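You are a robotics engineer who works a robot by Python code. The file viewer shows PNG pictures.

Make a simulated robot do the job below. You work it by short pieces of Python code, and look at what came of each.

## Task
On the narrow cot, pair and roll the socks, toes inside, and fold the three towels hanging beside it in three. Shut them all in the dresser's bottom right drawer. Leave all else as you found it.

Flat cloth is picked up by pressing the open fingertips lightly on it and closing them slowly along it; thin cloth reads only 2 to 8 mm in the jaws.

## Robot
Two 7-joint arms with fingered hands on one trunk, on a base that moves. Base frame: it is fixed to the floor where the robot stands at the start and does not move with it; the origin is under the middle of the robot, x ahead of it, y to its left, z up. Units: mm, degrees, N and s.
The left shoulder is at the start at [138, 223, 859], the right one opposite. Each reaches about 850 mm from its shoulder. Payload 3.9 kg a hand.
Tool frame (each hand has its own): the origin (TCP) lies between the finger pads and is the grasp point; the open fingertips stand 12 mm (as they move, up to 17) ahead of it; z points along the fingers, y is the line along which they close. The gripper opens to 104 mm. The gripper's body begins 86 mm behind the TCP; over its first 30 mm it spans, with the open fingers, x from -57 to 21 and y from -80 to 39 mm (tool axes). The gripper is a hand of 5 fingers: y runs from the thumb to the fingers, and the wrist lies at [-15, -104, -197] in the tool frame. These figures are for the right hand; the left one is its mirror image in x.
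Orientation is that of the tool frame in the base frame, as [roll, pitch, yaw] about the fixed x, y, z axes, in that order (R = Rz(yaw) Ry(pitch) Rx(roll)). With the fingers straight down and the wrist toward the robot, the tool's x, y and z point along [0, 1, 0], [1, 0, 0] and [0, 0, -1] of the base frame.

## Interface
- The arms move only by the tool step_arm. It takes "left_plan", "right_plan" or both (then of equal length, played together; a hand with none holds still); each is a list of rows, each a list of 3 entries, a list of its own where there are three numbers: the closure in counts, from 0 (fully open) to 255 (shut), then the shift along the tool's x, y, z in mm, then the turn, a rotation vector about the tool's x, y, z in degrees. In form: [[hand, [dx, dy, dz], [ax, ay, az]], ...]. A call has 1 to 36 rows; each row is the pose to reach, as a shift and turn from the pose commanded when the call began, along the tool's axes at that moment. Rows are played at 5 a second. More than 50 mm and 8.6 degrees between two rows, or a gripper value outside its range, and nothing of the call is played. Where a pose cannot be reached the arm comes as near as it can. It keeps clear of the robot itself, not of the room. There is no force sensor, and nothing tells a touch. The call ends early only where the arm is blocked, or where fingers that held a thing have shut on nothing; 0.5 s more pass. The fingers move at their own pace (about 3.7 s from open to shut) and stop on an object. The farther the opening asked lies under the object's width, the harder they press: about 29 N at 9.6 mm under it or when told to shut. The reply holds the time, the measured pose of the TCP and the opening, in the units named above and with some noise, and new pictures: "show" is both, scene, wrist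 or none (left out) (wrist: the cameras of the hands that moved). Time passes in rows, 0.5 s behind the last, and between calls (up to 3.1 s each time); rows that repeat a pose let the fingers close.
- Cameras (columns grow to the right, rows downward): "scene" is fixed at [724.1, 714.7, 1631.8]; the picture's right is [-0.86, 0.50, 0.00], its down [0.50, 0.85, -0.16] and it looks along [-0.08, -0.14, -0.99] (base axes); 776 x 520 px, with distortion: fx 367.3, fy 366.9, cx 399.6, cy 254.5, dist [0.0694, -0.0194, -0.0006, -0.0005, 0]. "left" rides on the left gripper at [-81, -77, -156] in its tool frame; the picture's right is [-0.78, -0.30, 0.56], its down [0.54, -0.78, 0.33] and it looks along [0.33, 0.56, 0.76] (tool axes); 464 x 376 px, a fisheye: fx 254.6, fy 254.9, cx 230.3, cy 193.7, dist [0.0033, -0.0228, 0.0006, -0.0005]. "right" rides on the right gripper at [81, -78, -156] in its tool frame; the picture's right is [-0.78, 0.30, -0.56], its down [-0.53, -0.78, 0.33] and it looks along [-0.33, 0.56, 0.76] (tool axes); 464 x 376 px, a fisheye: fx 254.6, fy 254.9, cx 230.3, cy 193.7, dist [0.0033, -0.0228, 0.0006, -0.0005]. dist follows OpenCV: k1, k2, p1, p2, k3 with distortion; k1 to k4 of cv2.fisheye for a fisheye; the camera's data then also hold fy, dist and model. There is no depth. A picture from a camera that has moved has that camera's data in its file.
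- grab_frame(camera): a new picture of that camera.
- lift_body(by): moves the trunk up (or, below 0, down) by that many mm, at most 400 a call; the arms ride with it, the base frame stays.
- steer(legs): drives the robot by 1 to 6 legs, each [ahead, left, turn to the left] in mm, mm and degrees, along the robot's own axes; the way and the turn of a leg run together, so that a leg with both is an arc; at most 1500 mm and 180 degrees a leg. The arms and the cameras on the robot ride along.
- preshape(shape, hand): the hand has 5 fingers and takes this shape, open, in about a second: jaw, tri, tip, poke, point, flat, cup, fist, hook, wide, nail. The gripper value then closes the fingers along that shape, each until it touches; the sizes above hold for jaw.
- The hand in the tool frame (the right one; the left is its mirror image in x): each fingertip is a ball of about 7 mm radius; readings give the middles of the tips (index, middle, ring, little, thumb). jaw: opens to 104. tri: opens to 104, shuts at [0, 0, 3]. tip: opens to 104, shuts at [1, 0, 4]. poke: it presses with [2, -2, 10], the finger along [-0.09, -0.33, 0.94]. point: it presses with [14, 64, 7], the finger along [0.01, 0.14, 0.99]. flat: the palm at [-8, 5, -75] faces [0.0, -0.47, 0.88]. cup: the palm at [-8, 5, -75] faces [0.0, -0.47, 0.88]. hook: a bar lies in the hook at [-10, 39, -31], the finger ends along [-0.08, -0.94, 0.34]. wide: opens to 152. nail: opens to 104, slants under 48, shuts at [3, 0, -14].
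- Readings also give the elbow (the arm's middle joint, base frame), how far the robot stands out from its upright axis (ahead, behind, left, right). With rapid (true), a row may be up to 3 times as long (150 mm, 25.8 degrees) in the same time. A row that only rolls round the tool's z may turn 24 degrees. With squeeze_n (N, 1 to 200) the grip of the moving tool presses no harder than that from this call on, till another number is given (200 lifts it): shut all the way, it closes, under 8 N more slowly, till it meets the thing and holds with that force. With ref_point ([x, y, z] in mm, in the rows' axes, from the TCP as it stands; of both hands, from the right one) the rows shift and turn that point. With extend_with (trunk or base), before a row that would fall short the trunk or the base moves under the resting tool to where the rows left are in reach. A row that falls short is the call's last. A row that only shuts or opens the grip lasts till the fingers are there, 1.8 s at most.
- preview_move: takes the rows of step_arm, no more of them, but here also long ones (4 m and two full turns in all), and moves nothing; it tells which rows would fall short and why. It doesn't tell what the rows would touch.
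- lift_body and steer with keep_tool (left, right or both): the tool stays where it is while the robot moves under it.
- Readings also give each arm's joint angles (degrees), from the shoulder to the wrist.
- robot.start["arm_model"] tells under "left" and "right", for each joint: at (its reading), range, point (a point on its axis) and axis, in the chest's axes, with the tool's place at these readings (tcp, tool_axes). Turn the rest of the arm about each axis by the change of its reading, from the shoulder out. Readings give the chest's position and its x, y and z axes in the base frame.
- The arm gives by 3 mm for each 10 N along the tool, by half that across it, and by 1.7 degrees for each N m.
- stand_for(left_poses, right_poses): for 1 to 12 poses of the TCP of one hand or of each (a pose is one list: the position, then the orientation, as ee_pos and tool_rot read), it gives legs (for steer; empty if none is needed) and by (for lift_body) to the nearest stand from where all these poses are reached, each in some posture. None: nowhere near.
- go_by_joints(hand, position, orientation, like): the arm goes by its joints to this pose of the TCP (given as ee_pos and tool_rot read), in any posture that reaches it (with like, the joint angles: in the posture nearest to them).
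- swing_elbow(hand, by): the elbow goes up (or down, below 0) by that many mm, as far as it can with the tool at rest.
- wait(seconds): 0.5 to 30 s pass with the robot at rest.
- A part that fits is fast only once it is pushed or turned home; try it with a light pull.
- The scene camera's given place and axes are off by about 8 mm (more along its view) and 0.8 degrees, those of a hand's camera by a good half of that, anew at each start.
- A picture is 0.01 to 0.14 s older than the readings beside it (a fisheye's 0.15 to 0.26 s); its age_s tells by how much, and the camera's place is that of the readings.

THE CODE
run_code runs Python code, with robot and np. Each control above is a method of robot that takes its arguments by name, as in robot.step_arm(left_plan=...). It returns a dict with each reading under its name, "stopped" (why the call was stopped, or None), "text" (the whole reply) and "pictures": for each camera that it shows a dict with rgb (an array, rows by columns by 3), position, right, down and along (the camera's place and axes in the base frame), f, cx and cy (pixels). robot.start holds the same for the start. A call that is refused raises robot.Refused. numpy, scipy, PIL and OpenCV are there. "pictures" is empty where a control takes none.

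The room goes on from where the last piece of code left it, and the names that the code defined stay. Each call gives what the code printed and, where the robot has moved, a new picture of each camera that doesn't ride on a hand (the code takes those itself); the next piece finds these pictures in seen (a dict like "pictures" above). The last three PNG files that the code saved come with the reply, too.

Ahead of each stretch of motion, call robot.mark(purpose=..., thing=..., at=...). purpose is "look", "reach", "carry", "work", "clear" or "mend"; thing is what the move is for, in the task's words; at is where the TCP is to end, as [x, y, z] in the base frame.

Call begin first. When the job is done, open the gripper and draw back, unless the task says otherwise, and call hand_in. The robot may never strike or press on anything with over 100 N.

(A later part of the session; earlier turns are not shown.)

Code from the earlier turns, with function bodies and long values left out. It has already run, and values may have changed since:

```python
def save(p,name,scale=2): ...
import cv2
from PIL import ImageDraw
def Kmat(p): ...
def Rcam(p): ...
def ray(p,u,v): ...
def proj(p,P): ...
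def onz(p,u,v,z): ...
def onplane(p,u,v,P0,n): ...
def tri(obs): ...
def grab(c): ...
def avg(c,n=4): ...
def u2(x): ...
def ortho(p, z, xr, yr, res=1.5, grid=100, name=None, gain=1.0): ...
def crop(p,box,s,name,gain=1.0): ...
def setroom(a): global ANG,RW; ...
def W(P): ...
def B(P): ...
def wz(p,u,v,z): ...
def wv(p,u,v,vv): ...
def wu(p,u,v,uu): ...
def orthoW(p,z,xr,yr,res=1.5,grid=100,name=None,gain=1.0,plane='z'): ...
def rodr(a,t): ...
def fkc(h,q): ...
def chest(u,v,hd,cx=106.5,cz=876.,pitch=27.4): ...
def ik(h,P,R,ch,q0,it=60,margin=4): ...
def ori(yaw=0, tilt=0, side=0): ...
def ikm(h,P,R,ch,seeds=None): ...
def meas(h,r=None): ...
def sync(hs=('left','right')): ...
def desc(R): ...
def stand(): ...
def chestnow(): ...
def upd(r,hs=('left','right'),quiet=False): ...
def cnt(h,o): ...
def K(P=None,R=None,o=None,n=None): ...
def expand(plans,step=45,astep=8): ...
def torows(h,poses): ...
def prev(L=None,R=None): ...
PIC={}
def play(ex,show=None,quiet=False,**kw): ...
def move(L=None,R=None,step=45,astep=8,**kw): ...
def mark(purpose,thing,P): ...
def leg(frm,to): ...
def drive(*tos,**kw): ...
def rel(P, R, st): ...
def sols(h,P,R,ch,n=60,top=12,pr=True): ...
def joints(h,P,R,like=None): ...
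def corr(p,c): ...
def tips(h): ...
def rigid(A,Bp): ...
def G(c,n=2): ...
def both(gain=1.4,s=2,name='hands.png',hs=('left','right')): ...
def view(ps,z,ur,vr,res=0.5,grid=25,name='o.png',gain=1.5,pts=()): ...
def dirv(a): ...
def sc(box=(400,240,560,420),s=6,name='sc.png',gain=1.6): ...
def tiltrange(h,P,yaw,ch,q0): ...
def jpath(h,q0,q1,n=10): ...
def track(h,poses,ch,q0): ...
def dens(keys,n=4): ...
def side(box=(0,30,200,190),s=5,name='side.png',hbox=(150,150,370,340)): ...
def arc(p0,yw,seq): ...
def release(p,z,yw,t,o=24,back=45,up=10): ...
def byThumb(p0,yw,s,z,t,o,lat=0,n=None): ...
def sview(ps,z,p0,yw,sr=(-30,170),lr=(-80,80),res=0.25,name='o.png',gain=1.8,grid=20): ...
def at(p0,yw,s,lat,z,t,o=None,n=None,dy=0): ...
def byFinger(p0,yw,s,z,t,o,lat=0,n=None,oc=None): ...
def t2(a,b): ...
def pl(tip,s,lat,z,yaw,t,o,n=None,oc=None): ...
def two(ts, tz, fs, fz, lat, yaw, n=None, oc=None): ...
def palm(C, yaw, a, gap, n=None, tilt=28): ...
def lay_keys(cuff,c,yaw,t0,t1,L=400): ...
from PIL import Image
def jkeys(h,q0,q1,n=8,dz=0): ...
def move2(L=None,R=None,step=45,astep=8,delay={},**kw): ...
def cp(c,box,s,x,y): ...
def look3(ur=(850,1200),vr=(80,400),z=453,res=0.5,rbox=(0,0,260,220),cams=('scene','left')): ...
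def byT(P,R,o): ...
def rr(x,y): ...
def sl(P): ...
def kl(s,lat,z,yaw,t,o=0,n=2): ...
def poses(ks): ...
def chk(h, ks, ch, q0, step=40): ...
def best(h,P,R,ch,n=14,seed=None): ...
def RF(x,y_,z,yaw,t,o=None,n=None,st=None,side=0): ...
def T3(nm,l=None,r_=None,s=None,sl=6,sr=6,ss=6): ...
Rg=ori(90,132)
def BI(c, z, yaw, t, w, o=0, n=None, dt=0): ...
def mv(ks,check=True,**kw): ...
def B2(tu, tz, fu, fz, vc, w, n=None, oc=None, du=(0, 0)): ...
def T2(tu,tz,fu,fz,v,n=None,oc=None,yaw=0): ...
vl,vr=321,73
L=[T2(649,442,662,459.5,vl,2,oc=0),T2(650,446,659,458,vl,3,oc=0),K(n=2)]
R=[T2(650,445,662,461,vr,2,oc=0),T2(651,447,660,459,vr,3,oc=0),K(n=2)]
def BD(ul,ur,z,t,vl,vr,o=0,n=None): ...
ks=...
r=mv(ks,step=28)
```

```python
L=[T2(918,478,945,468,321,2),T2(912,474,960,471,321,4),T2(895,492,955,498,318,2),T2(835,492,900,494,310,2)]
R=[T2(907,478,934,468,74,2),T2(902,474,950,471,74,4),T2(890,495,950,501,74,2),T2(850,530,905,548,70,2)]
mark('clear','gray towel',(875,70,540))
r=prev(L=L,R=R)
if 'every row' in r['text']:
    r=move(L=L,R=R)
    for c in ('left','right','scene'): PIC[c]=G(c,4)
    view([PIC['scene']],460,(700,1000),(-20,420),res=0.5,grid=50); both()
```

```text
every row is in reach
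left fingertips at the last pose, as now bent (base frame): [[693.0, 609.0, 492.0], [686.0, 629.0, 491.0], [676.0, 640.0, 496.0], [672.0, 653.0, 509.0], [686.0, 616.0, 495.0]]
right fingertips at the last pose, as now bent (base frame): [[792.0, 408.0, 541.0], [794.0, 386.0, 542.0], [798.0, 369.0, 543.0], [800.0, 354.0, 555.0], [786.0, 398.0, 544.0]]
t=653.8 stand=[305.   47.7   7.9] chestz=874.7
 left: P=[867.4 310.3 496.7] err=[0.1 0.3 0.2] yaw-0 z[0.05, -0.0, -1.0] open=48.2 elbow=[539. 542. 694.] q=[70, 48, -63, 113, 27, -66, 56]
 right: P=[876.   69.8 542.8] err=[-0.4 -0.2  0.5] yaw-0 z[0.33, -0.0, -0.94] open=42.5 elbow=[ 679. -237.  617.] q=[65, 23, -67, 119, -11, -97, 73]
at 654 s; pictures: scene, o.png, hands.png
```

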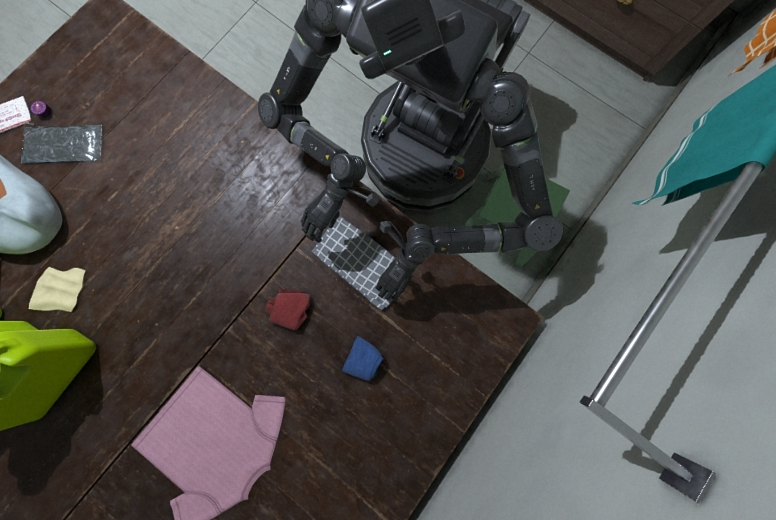

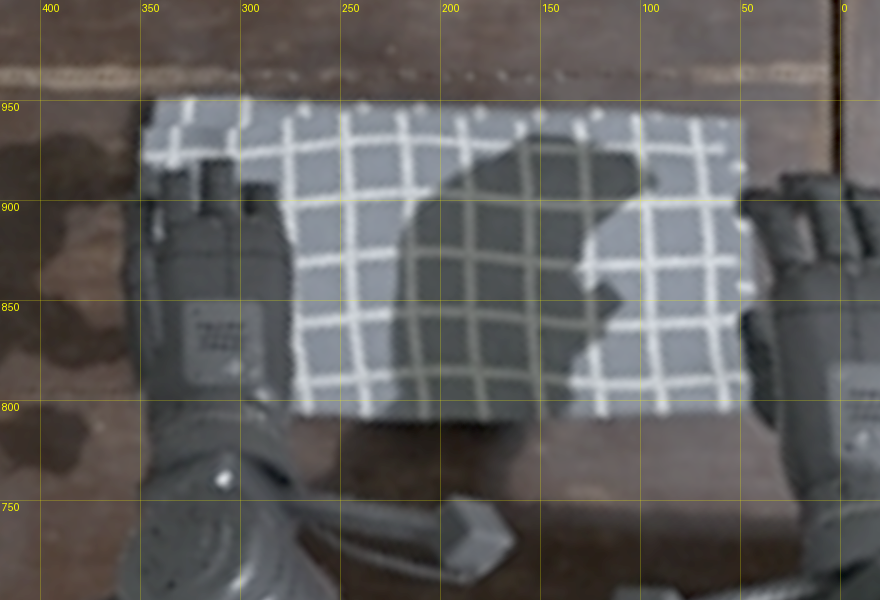

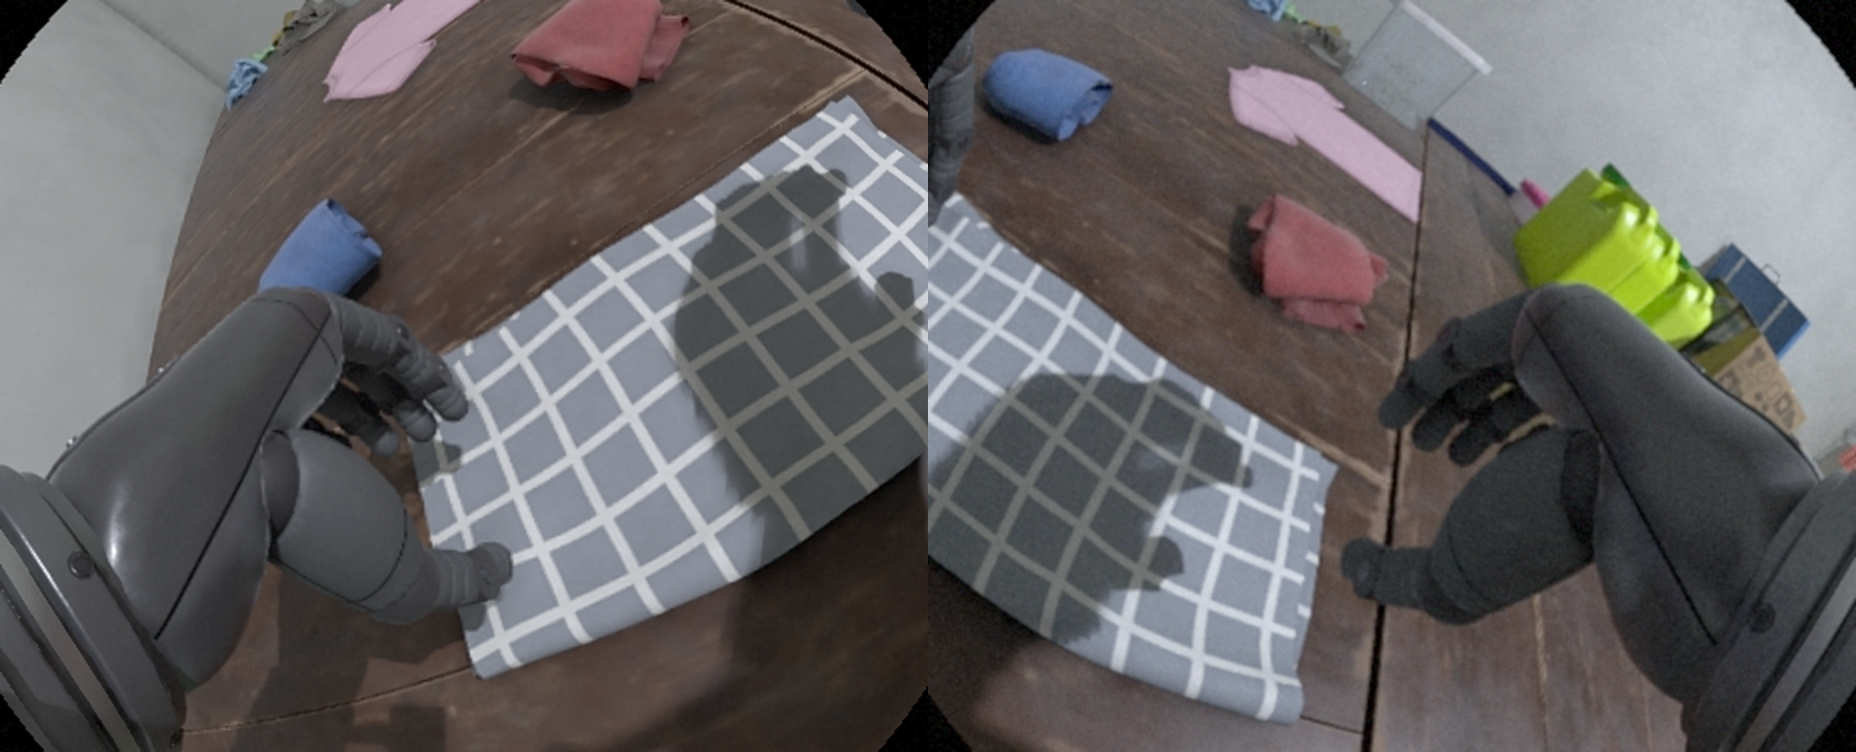

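```python
RLs=ori(22,1); RRs=ori(15,1)
L=[K((870,302,466),RLs,54,4)]; R=[K((872,95,485),RRs,54),K((872,95,466),RRs,54,2)]
L2=[K((915,390,466),RLs,54),K((958,492,466),RLs,54)]; R2=[K((917,183,466),RRs,54),K((960,285,466),RRs,54)]
L3=[K((958,580,466),RLs,54),K((958,677,466),RLs,54),K((950,670,510),RLs,54)]; R3=[K((957,282,500),RRs,54),K((935,200,580),ori(10,25),56),K((900,120,650),ori(8,50),58)]
r=prev(L=L+L+L2+L3,R=R+R2+R3)
if 'every row' in r['text']:
    mark('carry','gray towel',(958,677,466))
    r=move2(L=[K((869,304,485),RLs,54),K((870,302,466),RLs,54,2)],R=R)
    r=move(L=L2,R=R2,step=28)
    PIC['scene']=G('scene',4); view([PIC['scene']],460,(700,1150),(100,760),res=0.6,grid=50); both()
```

```text
every row is in reach
left fingertips at the last pose, as now bent (base frame): [[655.0, 996.0, 507.0], [643.0, 1008.0, 507.0], [632.0, 1021.0, 511.0], [623.0, 1033.0, 524.0], [604.0, 955.0, 507.0]]
right fingertips at the last pose, as now bent (base frame): [[804.0, 466.0, 670.0], [813.0, 451.0, 670.0], [818.0, 435.0, 673.0], [820.0, 418.0, 683.0], [774.0, 441.0, 625.0]]
t=655.2 stand=[304.9  47.8   7.9] chestz=875.1
 left: P=[869.8 302.1 466.6] err=[-0.2  0.1  0.6] yaw22 z[0.02, 0.01, -1.0] open=52.9 elbow=[560. 502. 659.] q=[67, 38, -63, 108, 15, -82, 75]
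 right: P=[871.6  94.9 466.7] err=[-0.4 -0.1  0.7] yaw15 z[0.02, 0.01, -1.0] open=53.0 elbow=[ 683. -236.  622.] q=[66, 23, -65, 106, 12, -82, 61]
t=657.3 stand=[304.9  47.8   7.9] chestz=875.2
 left: P=[958.1 492.2 466.6] err=[0.1 0.2 0.6] yaw22 z[0.02, 0.0, -1.0] open=53.2 elbow=[559. 540. 707.] q=[75, 47, -58, 79, 35, -56, 50]
 right: P=[960.  285.4 465.6] err=[-0.   0.4 -0.4] yaw15 z[0.02, 0.0, -1.0] open=53.0 elbow=[736. -33. 704.] q=[88, -11, -79, 52, 23, -64, 64]
at 657 s; pictures: scene, o.png, hands.png
```

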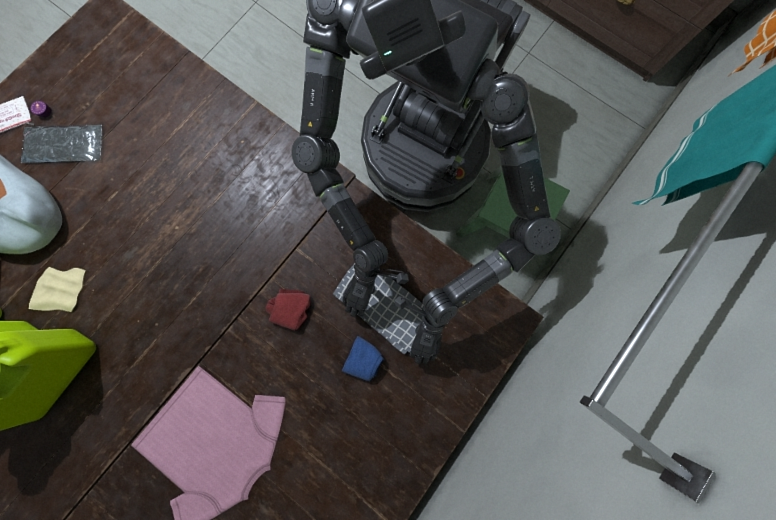

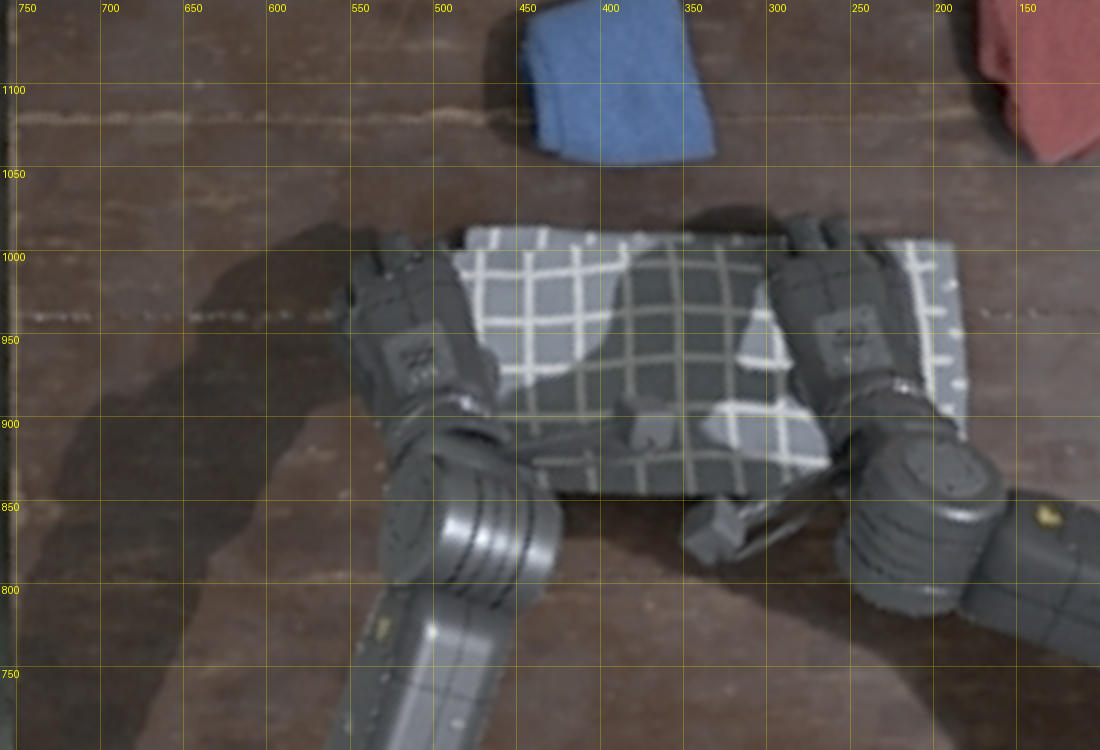

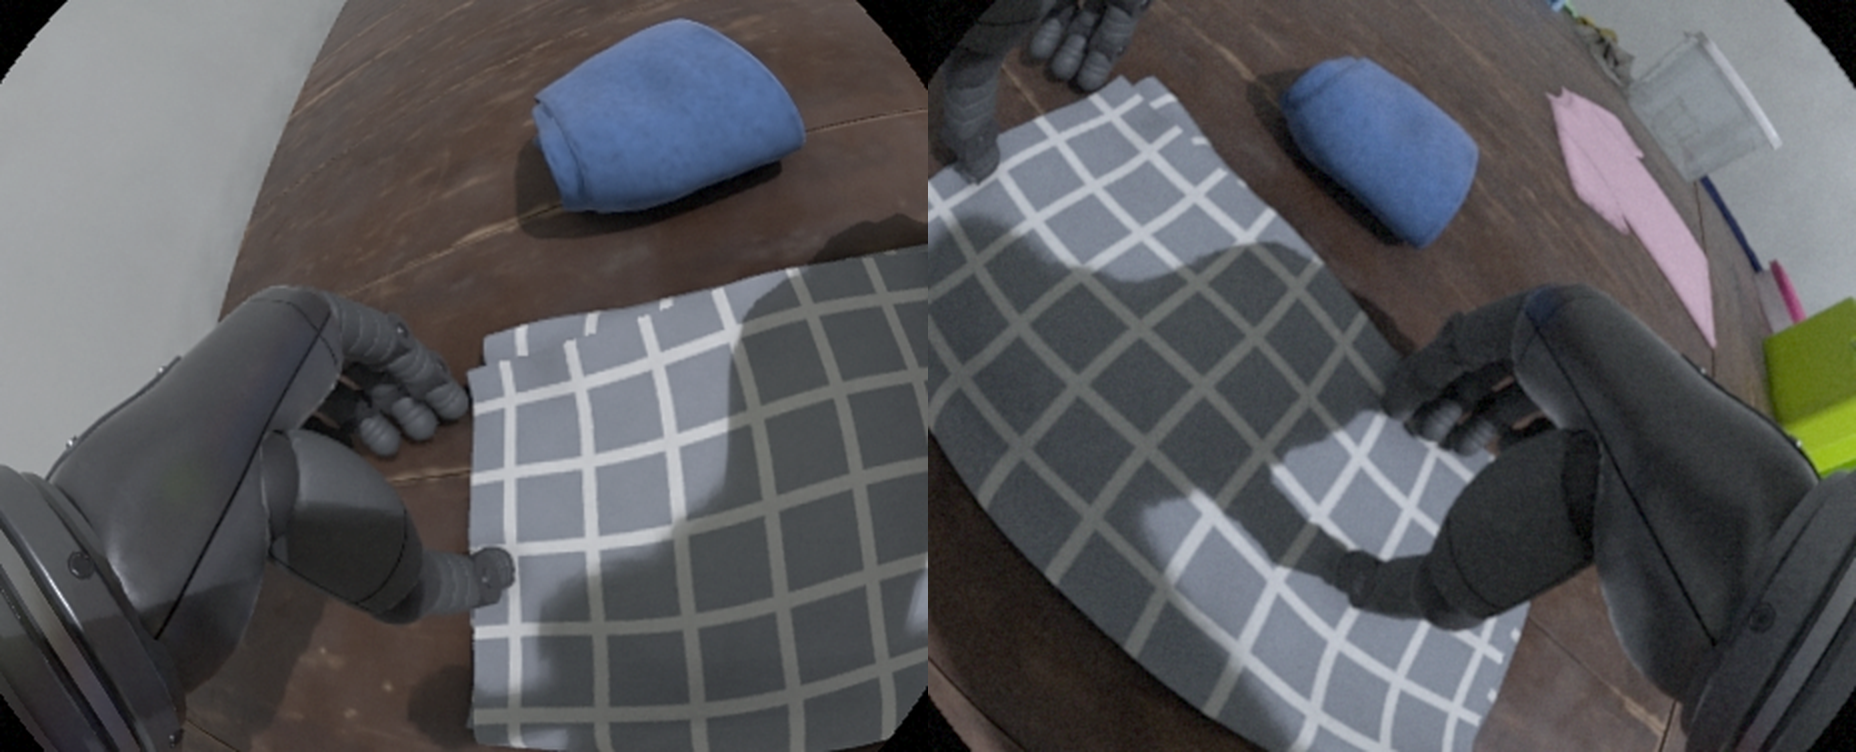

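```python
L=[K((950,470,478),RLs,54),K((934,434,476),RLs,54),K((934,434,463.3),RLs,54,2)]
R=[K((955,270,505),RRs,54),K((930,190,570),ori(12,22),56)]
r=move2(L=L,R=R)
r=move2(L=[K((944,555,463.3),RLs,54),K((954,675,463.3),RLs,54)],R=[K((890,110,650),ori(8,55),58)],step=28)
PIC['scene']=G('scene',4); view([PIC['scene']],456,(700,1150),(200,800),res=0.6,grid=50); both()
```

```text
t=658.9 stand=[304.9  47.8   7.9] chestz=875.4
 left: P=[933.5 434.2 464. ] err=[-0.5  0.2  0.7] yaw22 z[0.02, 0.0, -1.0] open=53.4 elbow=[552. 535. 695.] q=[72, 46, -59, 90, 28, -63, 60]
 right: P=[929.6 190.5 570.6] err=[-0.4  0.5  0.6] yaw12 z[0.37, 0.08, -0.93] open=54.6 elbow=[ 772. -163.  729.] q=[94, 13, -90, 100, 7, -84, 88]
t=661.4 stand=[304.9  47.8   7.9] chestz=875.5
 left: P=[954.1 675.2 464. ] err=[0.1 0.2 0.7] yaw22 z[0.02, 0.0, -1.0] open=53.8 elbow=[568. 547. 732.] q=[81, 48, -55, 44, 64, -40, 8]
 right: P=[889.5 110.7 650.7] err=[-0.5  0.7  0.7] yaw8 z[0.81, 0.12, -0.57] open=57.6 elbow=[ 764. -220.  727.] q=[93, 23, -104, 122, -32, -104, 97]
at 661 s; pictures: scene, o.png, hands.png
```

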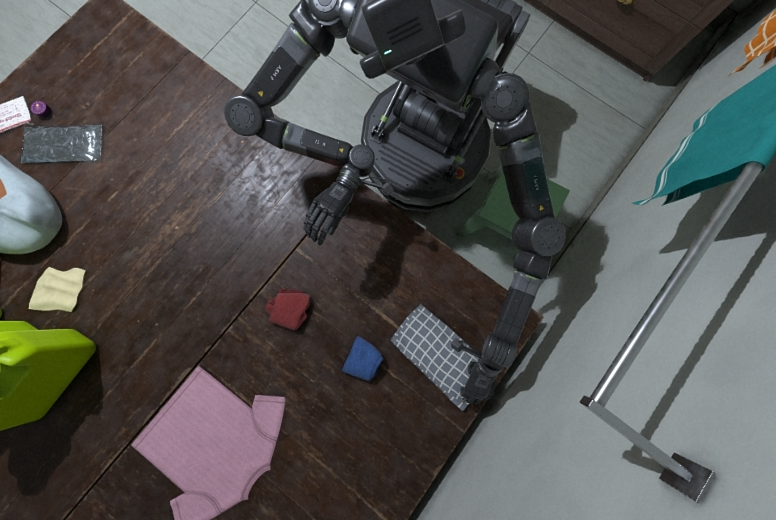

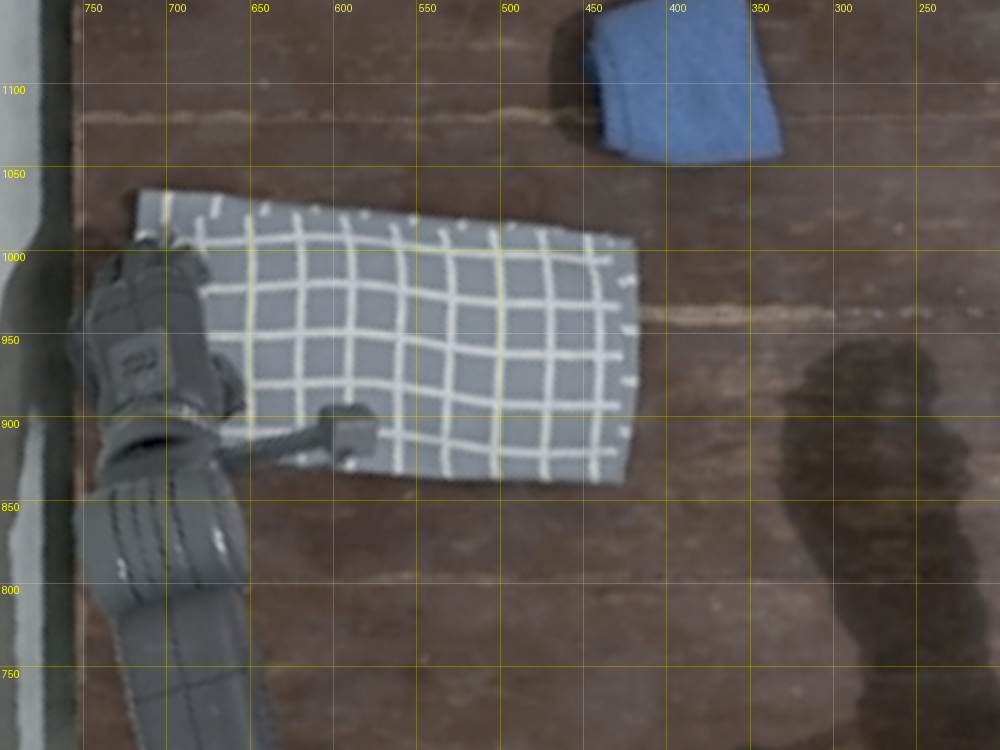

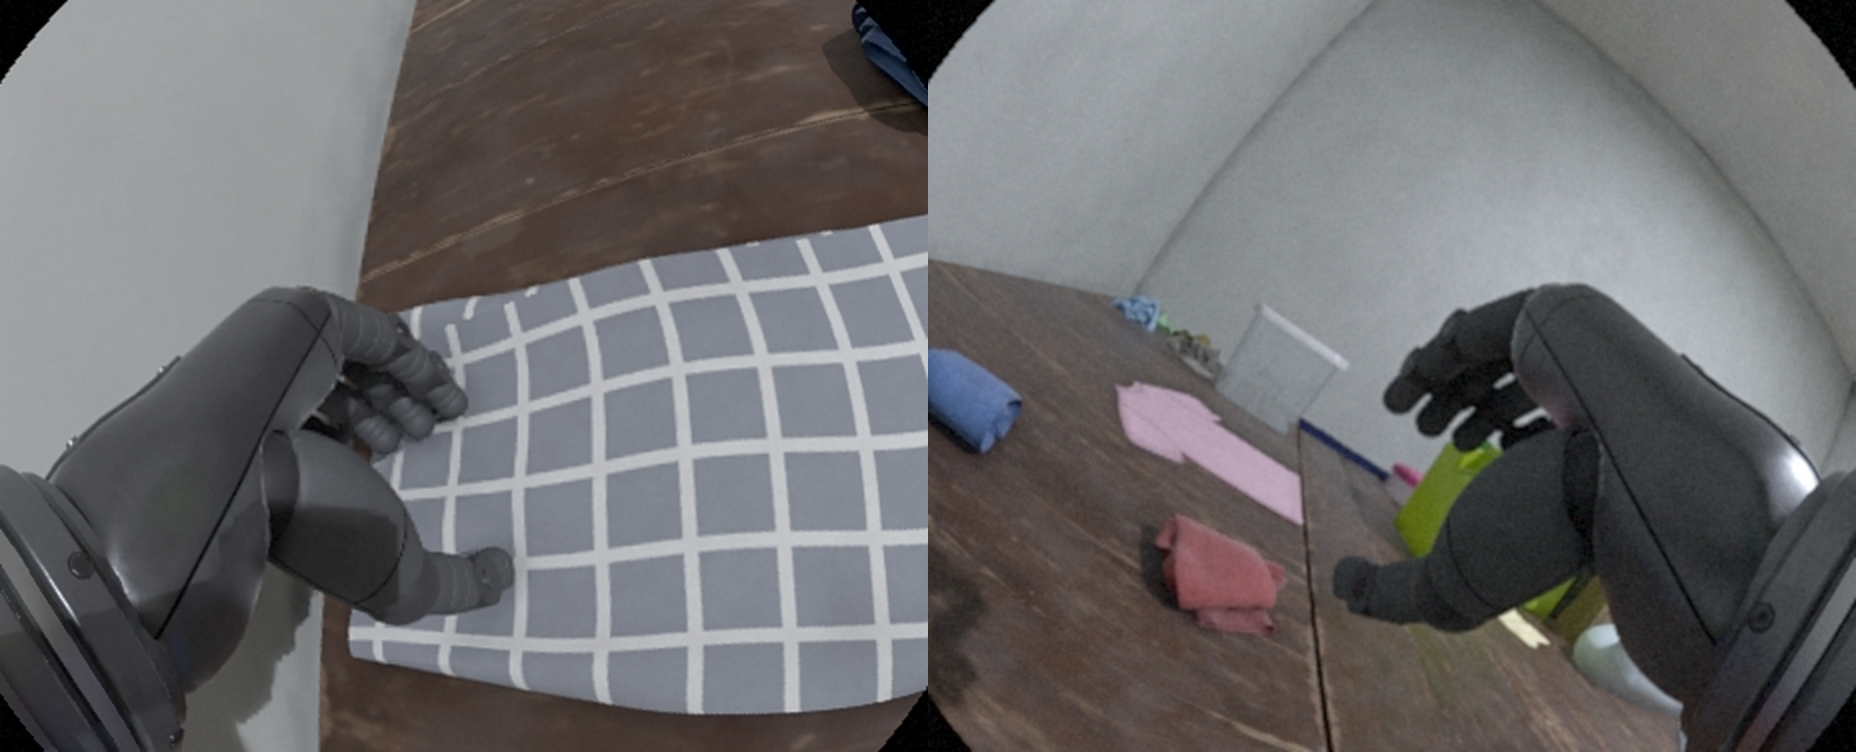

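```python
mark('reach','teal towel',(420,640,895))
L=[K((948,665,505),RLs,54),K((890,470,620),ori(14,45),58),RF(500,122,790,0,115,60)]
R=[K(),K((860,60,700),ori(8,75),58),RF(500,-122,790,0,115,60)]
r=prev(L=L,R=R)
if 'every row' in r['text']:
    r=move(L=L,R=R,step=48,astep=8.4)
    r=drive((292,-15,90))
    for c in ('left','right','scene'): PIC[c]=G(c,5)
    both(); crop(PIC['scene'],(620,60,776,230),6,'s.png',1.3)
```

```text
every row is in reach
left fingertips at the last pose, as now bent (base frame): [[630.0, 504.0, 823.0], [621.0, 519.0, 823.0], [610.0, 531.0, 821.0], [592.0, 537.0, 817.0], [651.0, 523.0, 760.0]]
right fingertips at the last pose, as now bent (base frame): [[745.0, 303.0, 824.0], [753.0, 288.0, 824.0], [759.0, 271.0, 823.0], [755.0, 253.0, 820.0], [774.0, 313.0, 758.0]]
t=666.0 stand=[304.9  47.8   7.9] chestz=874.7
 left: P=[782.9 238.  790. ] err=[-0.5  0.5  0. ] yaw8 z[0.9, 0.12, 0.42] open=60.0 elbow=[456. 469. 587.] q=[40, 34, -54, 122, -124, -69, 113]
 right: P=[817.   -4.5 789.8] err=[ 0.  -0.4 -0.2] yaw8 z[0.9, 0.13, 0.42] open=59.4 elbow=[ 687. -333.  688.] q=[76, 43, -97, 122, -107, -98, 100]
t=669.8 stand=[287.5 -15.5  90.3] chestz=874.7
 left: P=[165.9 487.8 789.9] err=[0. 0. 0.] yaw90 z[-0.0, 0.91, 0.42] open=60.0 elbow=[-107.  194.  586.] q=[40, 34, -54, 122, -124, -69, 113]
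 right: P=[409.9 488.9 790. ] err=[0. 0. 0.] yaw91 z[-0.01, 0.91, 0.42] open=59.4 elbow=[718. 317. 687.] q=[76, 43, -96, 122, -107, -98, 99]
at 670 s; pictures: scene, hands.png, s.png
```

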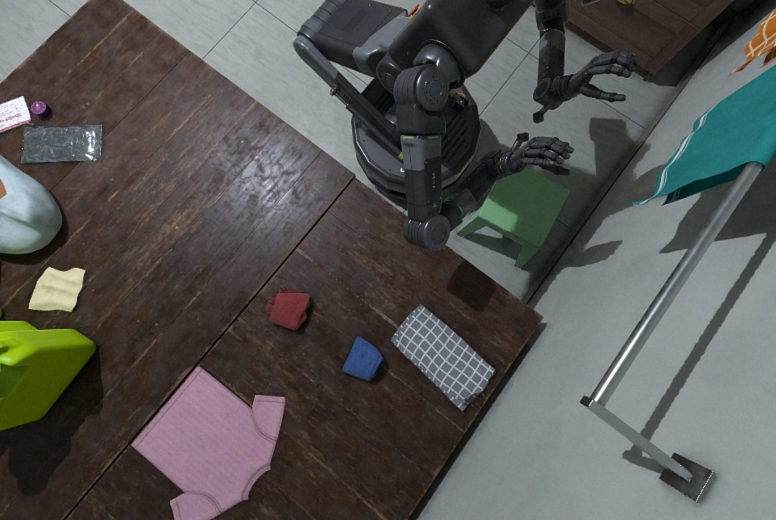

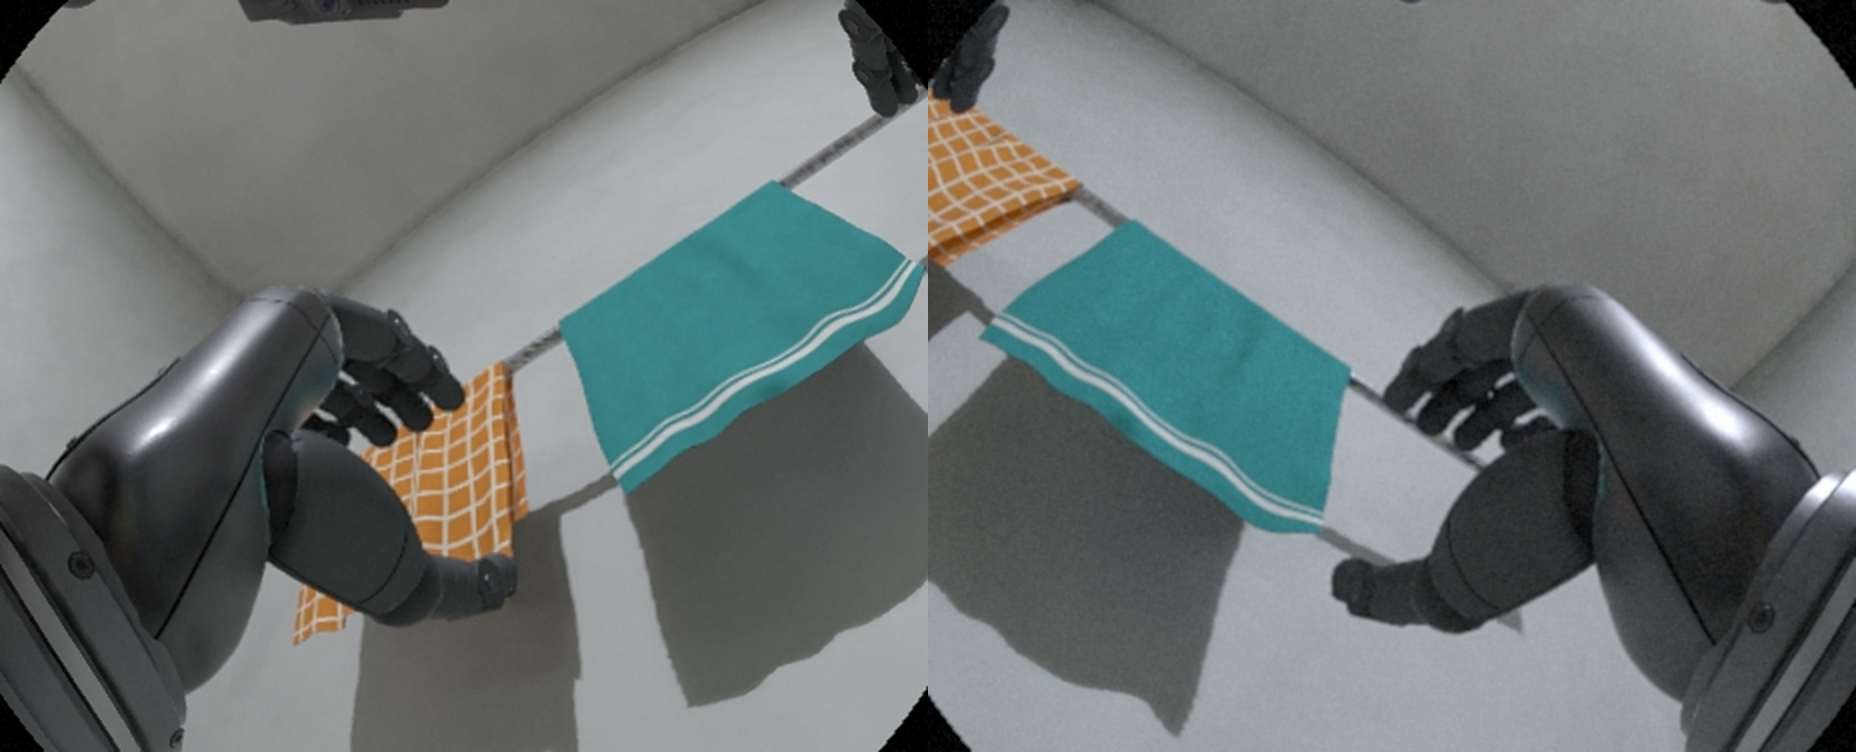

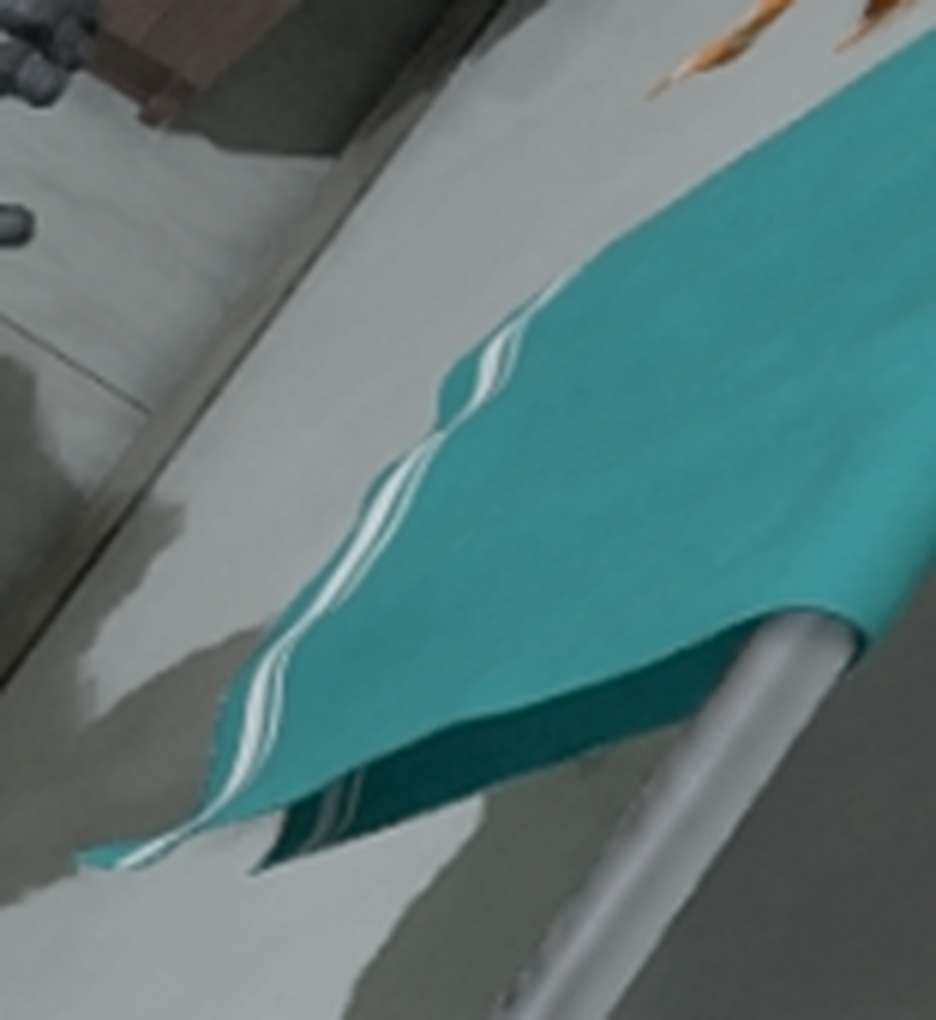

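```python
def zoom(items,s=12,name='a.png',gain=1.3,h=26):
    ims=[]
    for c,(x,y_) in items:
        a=cv2.copyMakeBorder(PIC[c]['rgb'],h,h,h,h,cv2.BORDER_CONSTANT)[y_:y_+2*h,x:x+2*h]; a=(255*(a/255.)**(1/gain)).astype(np.uint8)
        I=Image.fromarray(a).resize((2*h*s,2*h*s),Image.LANCZOS); d=ImageDraw.Draw(I,'RGBA')
        for k in range(2*h):
            X=x-h+k; Y=y_-h+k
            if X%10==0: d.line([((k+.5)*s,0),((k+.5)*s,2*h*s)],fill=(255,255,0,70)); d.text(((k+.5)*s+2,2),str(X),fill='yellow')
            if Y%10==0: d.line([(0,(k+.5)*s),(2*h*s,(k+.5)*s)],fill=(255,255,0,70)); d.text((2,(k+.5)*s+2),str(Y),fill='yellow')
        ims.append(np.array(I))
    Image.fromarray(np.hstack(ims)).save(name)
zoom([('left',(320,232)),('right',(38,168)),('scene',(705,112))],name='a.png')
zoom([('left',(445,145)),('right',(182,252)),('scene',(648,192))],name='b.png')
```

```text
at 670 s; pictures: a.png, b.png
```

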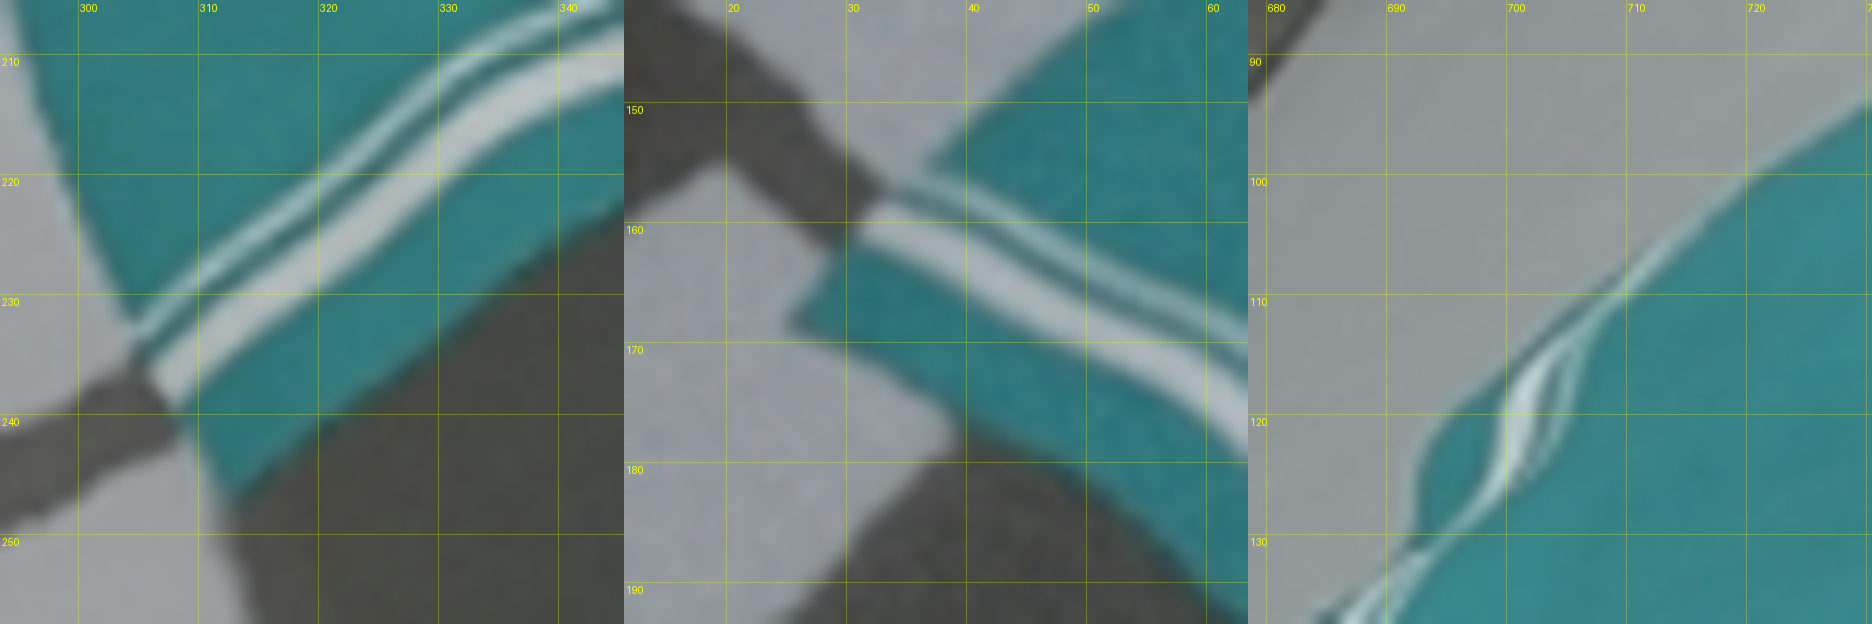

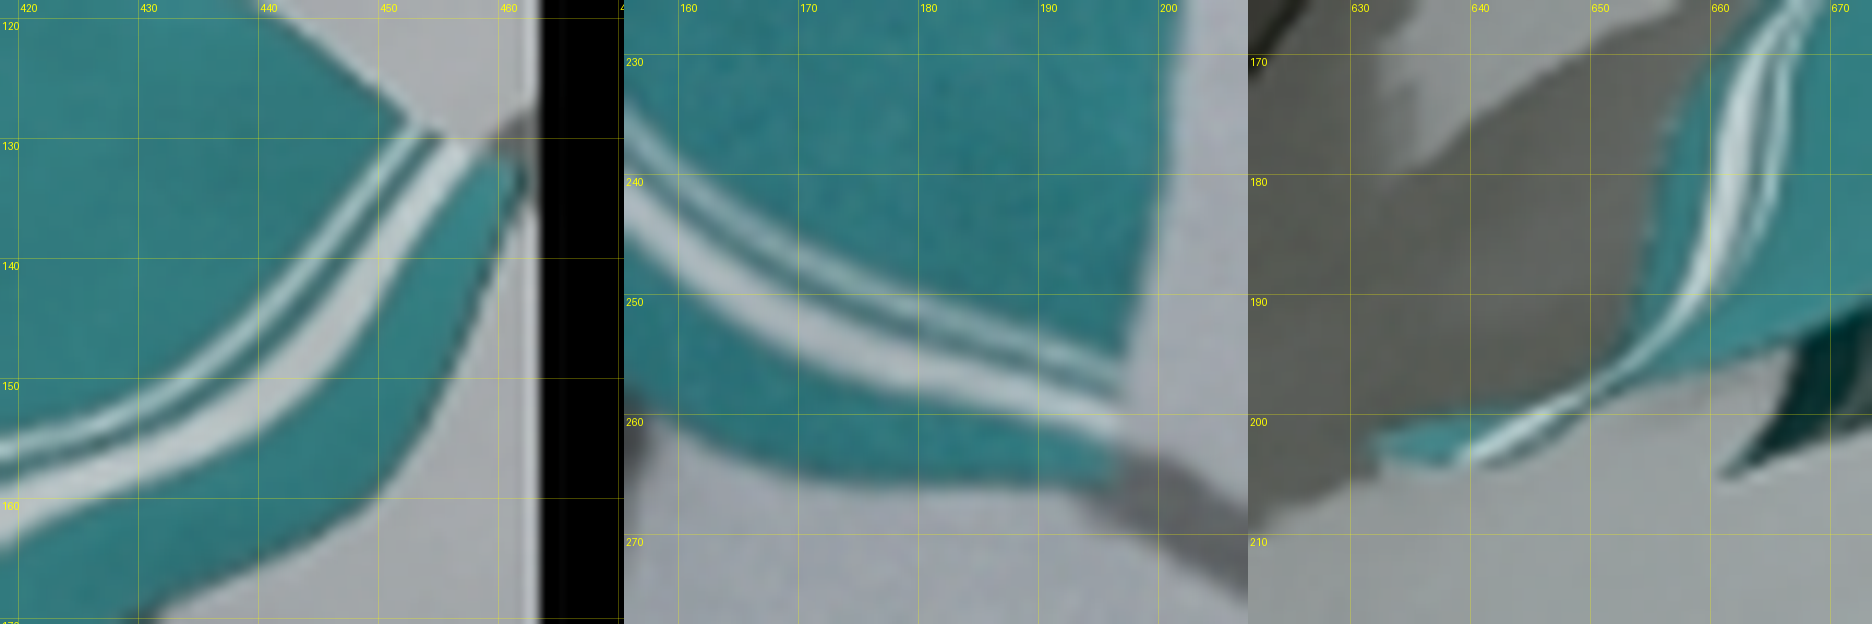

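```python
def TR(nm,l=None,r_=None,s=None):
    ob=[(PIC[c],*q) for c,q in (('left',l),('right',r_),('scene',s)) if q]
    X,e=tri(ob); X=W(X); print(nm,X.round(1),e); return X
TR('cl',(312.3,248.5),(24.6,168.8)); TR('sl',(306.8,237.8),(31.8,159.8)); TR('topl',(279.5,160.5),(102,109))
TR('cr',(462.6,132.5),(197,266.5),(631.5,203.8)); TR('cr2',(462.6,132.5),(197,266.5)); TR('sr',(457.2,130.2),(197,260.8),(640,204.3)); TR('sr2',(457.2,130.2),(197,260.8)); TR('topr',(387.5,89.5),(212,184))
print('back',[wv(PIC['scene'],660.5,205.5,v).round() for v in (655,665,675)])
# stripe curve: match left-camera points with the right camera's stripe
def stripe(c):
    a=PIC[c]['rgb'].astype(float); m=(a.min(2)>150)&(abs(a[...,0]-a[...,2])<22)
    t=(a[...,1]-a[...,0]>35); t=cv2.morphologyEx(t.astype(np.uint8),cv2.MORPH_CLOSE,np.ones((11,11)))>0
    m=cv2.erode((m&t).astype(np.uint8),np.ones((2,2)))>0
    return np.array(np.nonzero(m))[::-1].T-0.5
SL,SR=stripe('left'),stripe('right')
from scipy.spatial import cKDTree
tr_=cKDTree(SR)
for x in (312,320,330,345,400,420,435,445,452):
    pts=SL[abs(SL[:,0]-x)<1.1]
    if not len(pts): continue
    y_=np.median(pts[:,1]); vs=np.arange(590,690,1.); Ps=np.array([wv(PIC['left'],x,y_,v) for v in vs]); d,_=tr_.query(proj(PIC['right'],B(Ps)))
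    ok=vs[d<1.0]; print(x,y_, (ok.min(),ok.max()) if len(ok) else None, Ps[np.argmin(d)].round())
```

```text
cl [186.3 639.7 871.6] [0.7, 0.7]
sl [185.4 634.9 888.8] [1.1, 1.1]
topl [ 193.7  621.3 1086.4] [1.3, 1.3]
cr [462.  632.7 881.8] [2.3, 0.4, 2.4]
cr2 [457.8 624.9 874.3] [0.0, 0.0]
sr [465.  640.4 899.3] [3.3, 0.8, 3.0]
sr2 [457.9 627.8 886.8] [0.2, 0.2]
topr [ 458.3  621.9 1081.3] [0.3, 0.3]
back [array([474., 655., 949.]), array([456., 665., 923.]), array([438., 675., 897.])]
312 232.5 None [204. 590. 852.]
320 227.5 None [215. 590. 852.]
345 210.5 None [249. 590. 854.]
400 176.5 None [324. 590. 850.]
420 160.5 None [356. 590. 851.]
435 154.5 None [376. 590. 844.]
445 147.0 None [393. 590. 844.]
at 670 s; pictures: none, as the robot has not moved
```

```python
print([wz(PIC['scene'],x,y_,897).round() for x,y_ in ((640,204.3),(648,199.5),(657,192),(661,184),(664,170))])
GL=np.array([208.,641,901]); GR=np.array([440.,646,904])
L=[K(GL+[-18,-60,-72],ori(90,126),60),K(GL+[0,-4,-42],Rg,60),K(GL,Rg,56,2)]
R=[K(GR+[-10,-62,-72],ori(90,126),60),K(GR+[0,-4,-44],Rg,62),K(GR,Rg,58,2)]
r=prev(L=L,R=R)
if 'every row' in r['text']:
    r=move(L=L,R=R,step=35); both()
```

```text
[array([460., 642., 897.]), array([442., 649., 897.]), array([418., 655., 897.]), array([399., 652., 897.]), array([370., 641., 897.])]
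every row is in reach
left fingertips at the last pose, as now bent (base frame): [[-34.0, 654.0, 932.0], [-50.0, 648.0, 932.0], [-64.0, 638.0, 930.0], [-74.0, 622.0, 922.0], [-58.0, 698.0, 875.0]]
right fingertips at the last pose, as now bent (base frame): [[167.0, 741.0, 935.0], [183.0, 748.0, 934.0], [200.0, 751.0, 932.0], [217.0, 746.0, 926.0], [154.0, 789.0, 878.0]]
t=672.6 stand=[287.4 -15.5  90.3] chestz=874.5
 left: P=[208.8 641.2 901.4] err=[0.8 0.2 0.4] yaw90 z[-0.0, 0.74, 0.67] open=56.5 elbow=[-20. 353. 638.] q=[72, 18, -51, 87, -127, -70, 129]
 right: P=[439.3 645.7 904.7] err=[-0.7 -0.3  0.7] yaw90 z[0.0, 0.74, 0.67] open=58.2 elbow=[689. 382. 750.] q=[94, 36, -85, 91, -100, -93, 125]
at 673 s; pictures: scene, hands.png
```

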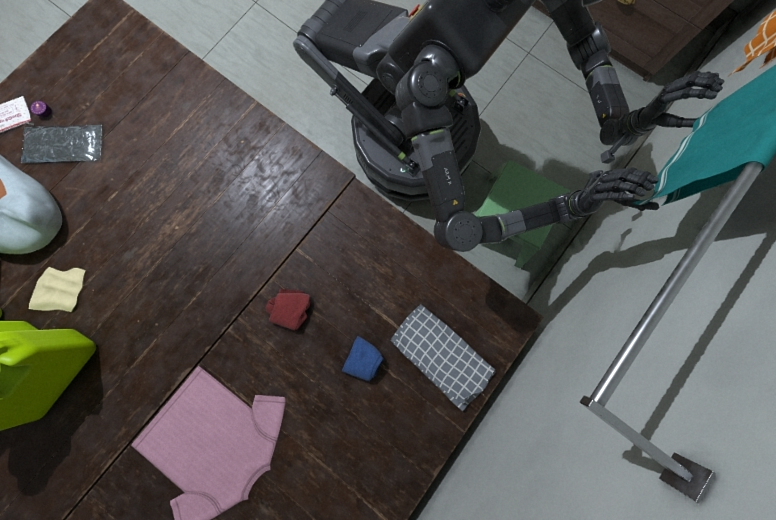

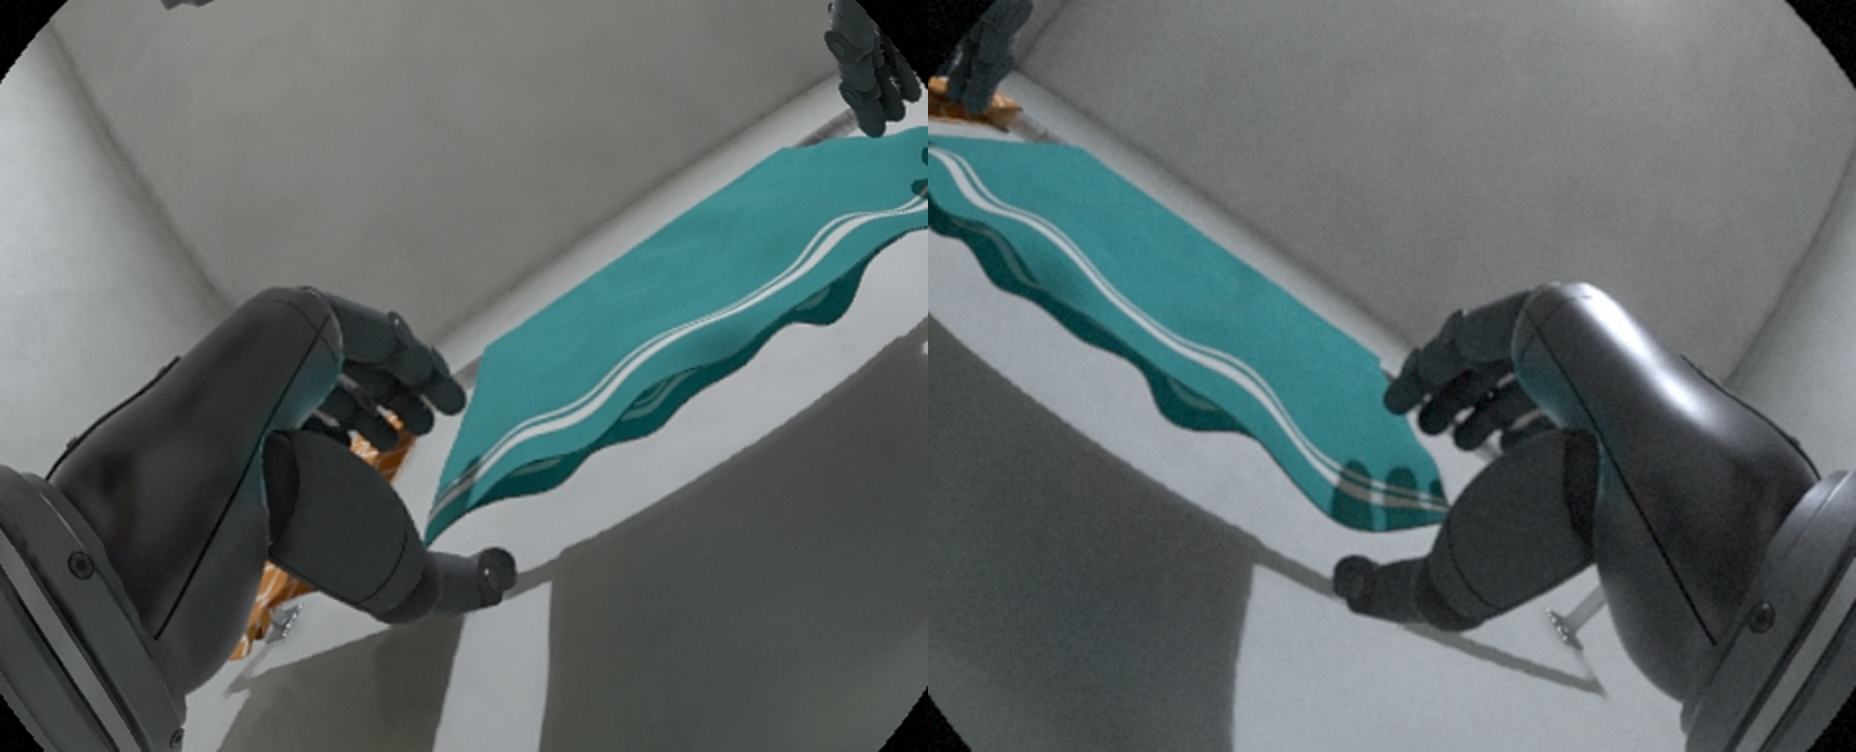

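```python
print([wv(PIC['left'],212.5,273,v).round() for v in (630,640,650)], [wv(PIC['left'],217,253,v).round() for v in (630,640,650)])
print([wv(PIC['right'],(1446-928)/2,511/2,v).round() for v in (620,630,640)], [wv(PIC['right'],(1375-928)/2,532/2,v).round() for v in (640,650,660)])
```

```text
[array([216., 630., 843.]), array([201., 640., 863.]), array([187., 650., 884.])] [array([213., 630., 865.]), array([199., 640., 889.]), array([184., 650., 914.])]
[array([426., 620., 843.]), array([444., 630., 870.]), array([462., 640., 896.])] [array([421., 640., 854.]), array([432., 650., 873.]), array([443., 660., 892.])]
at 673 s; pictures: none, as the robot has not moved
```

```python
GL=np.array([213.,644,902]); GR=np.array([438.,649,905])
r=move(L=[K(GL,Rg,40,3),K(o=0,n=6),K(n=2)],R=[K(GR,Rg,42,3),K(o=0,n=6),K(n=2)],squeeze_n=25)
mark('carry','teal towel',(610,67,850))
r=mv([BI((325,585),915,90,124,115),BI((322,535),935,90,118,117)],step=30)
both()
```

```text
t=677.5 stand=[287.4 -15.5  90.3] chestz=874.5
 left: P=[213.6 643.2 902.1] err=[ 0.6 -0.8  0.1] yaw90 z[0.0, 0.74, 0.67] open=0.3 elbow=[-15. 356. 639.] q=[72, 17, -52, 87, -127, -70, 129]
 right: P=[437.8 648.6 905.2] err=[-0.2 -0.4  0.2] yaw90 z[0.0, 0.74, 0.67] open=4.4 elbow=[686. 383. 750.] q=[94, 36, -85, 90, -100, -92, 126]
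t=679.7 stand=[287.4 -15.5  90.3] chestz=874.2
 left: P=[205.7 534.6 935.2] err=[ 0.7 -0.4  0.2] yaw90 z[0.0, 0.88, 0.47] open=0.0 elbow=[-34. 285. 588.] q=[56, 20, -44, 125, -107, -47, 96]
 right: P=[438.  534.8 934.9] err=[-1.  -0.2 -0.1] yaw90 z[-0.0, 0.88, 0.47] open=4.3 elbow=[748. 334. 761.] q=[92, 50, -84, 130, -87, -86, 99]
at 680 s; pictures: scene, hands.png
```

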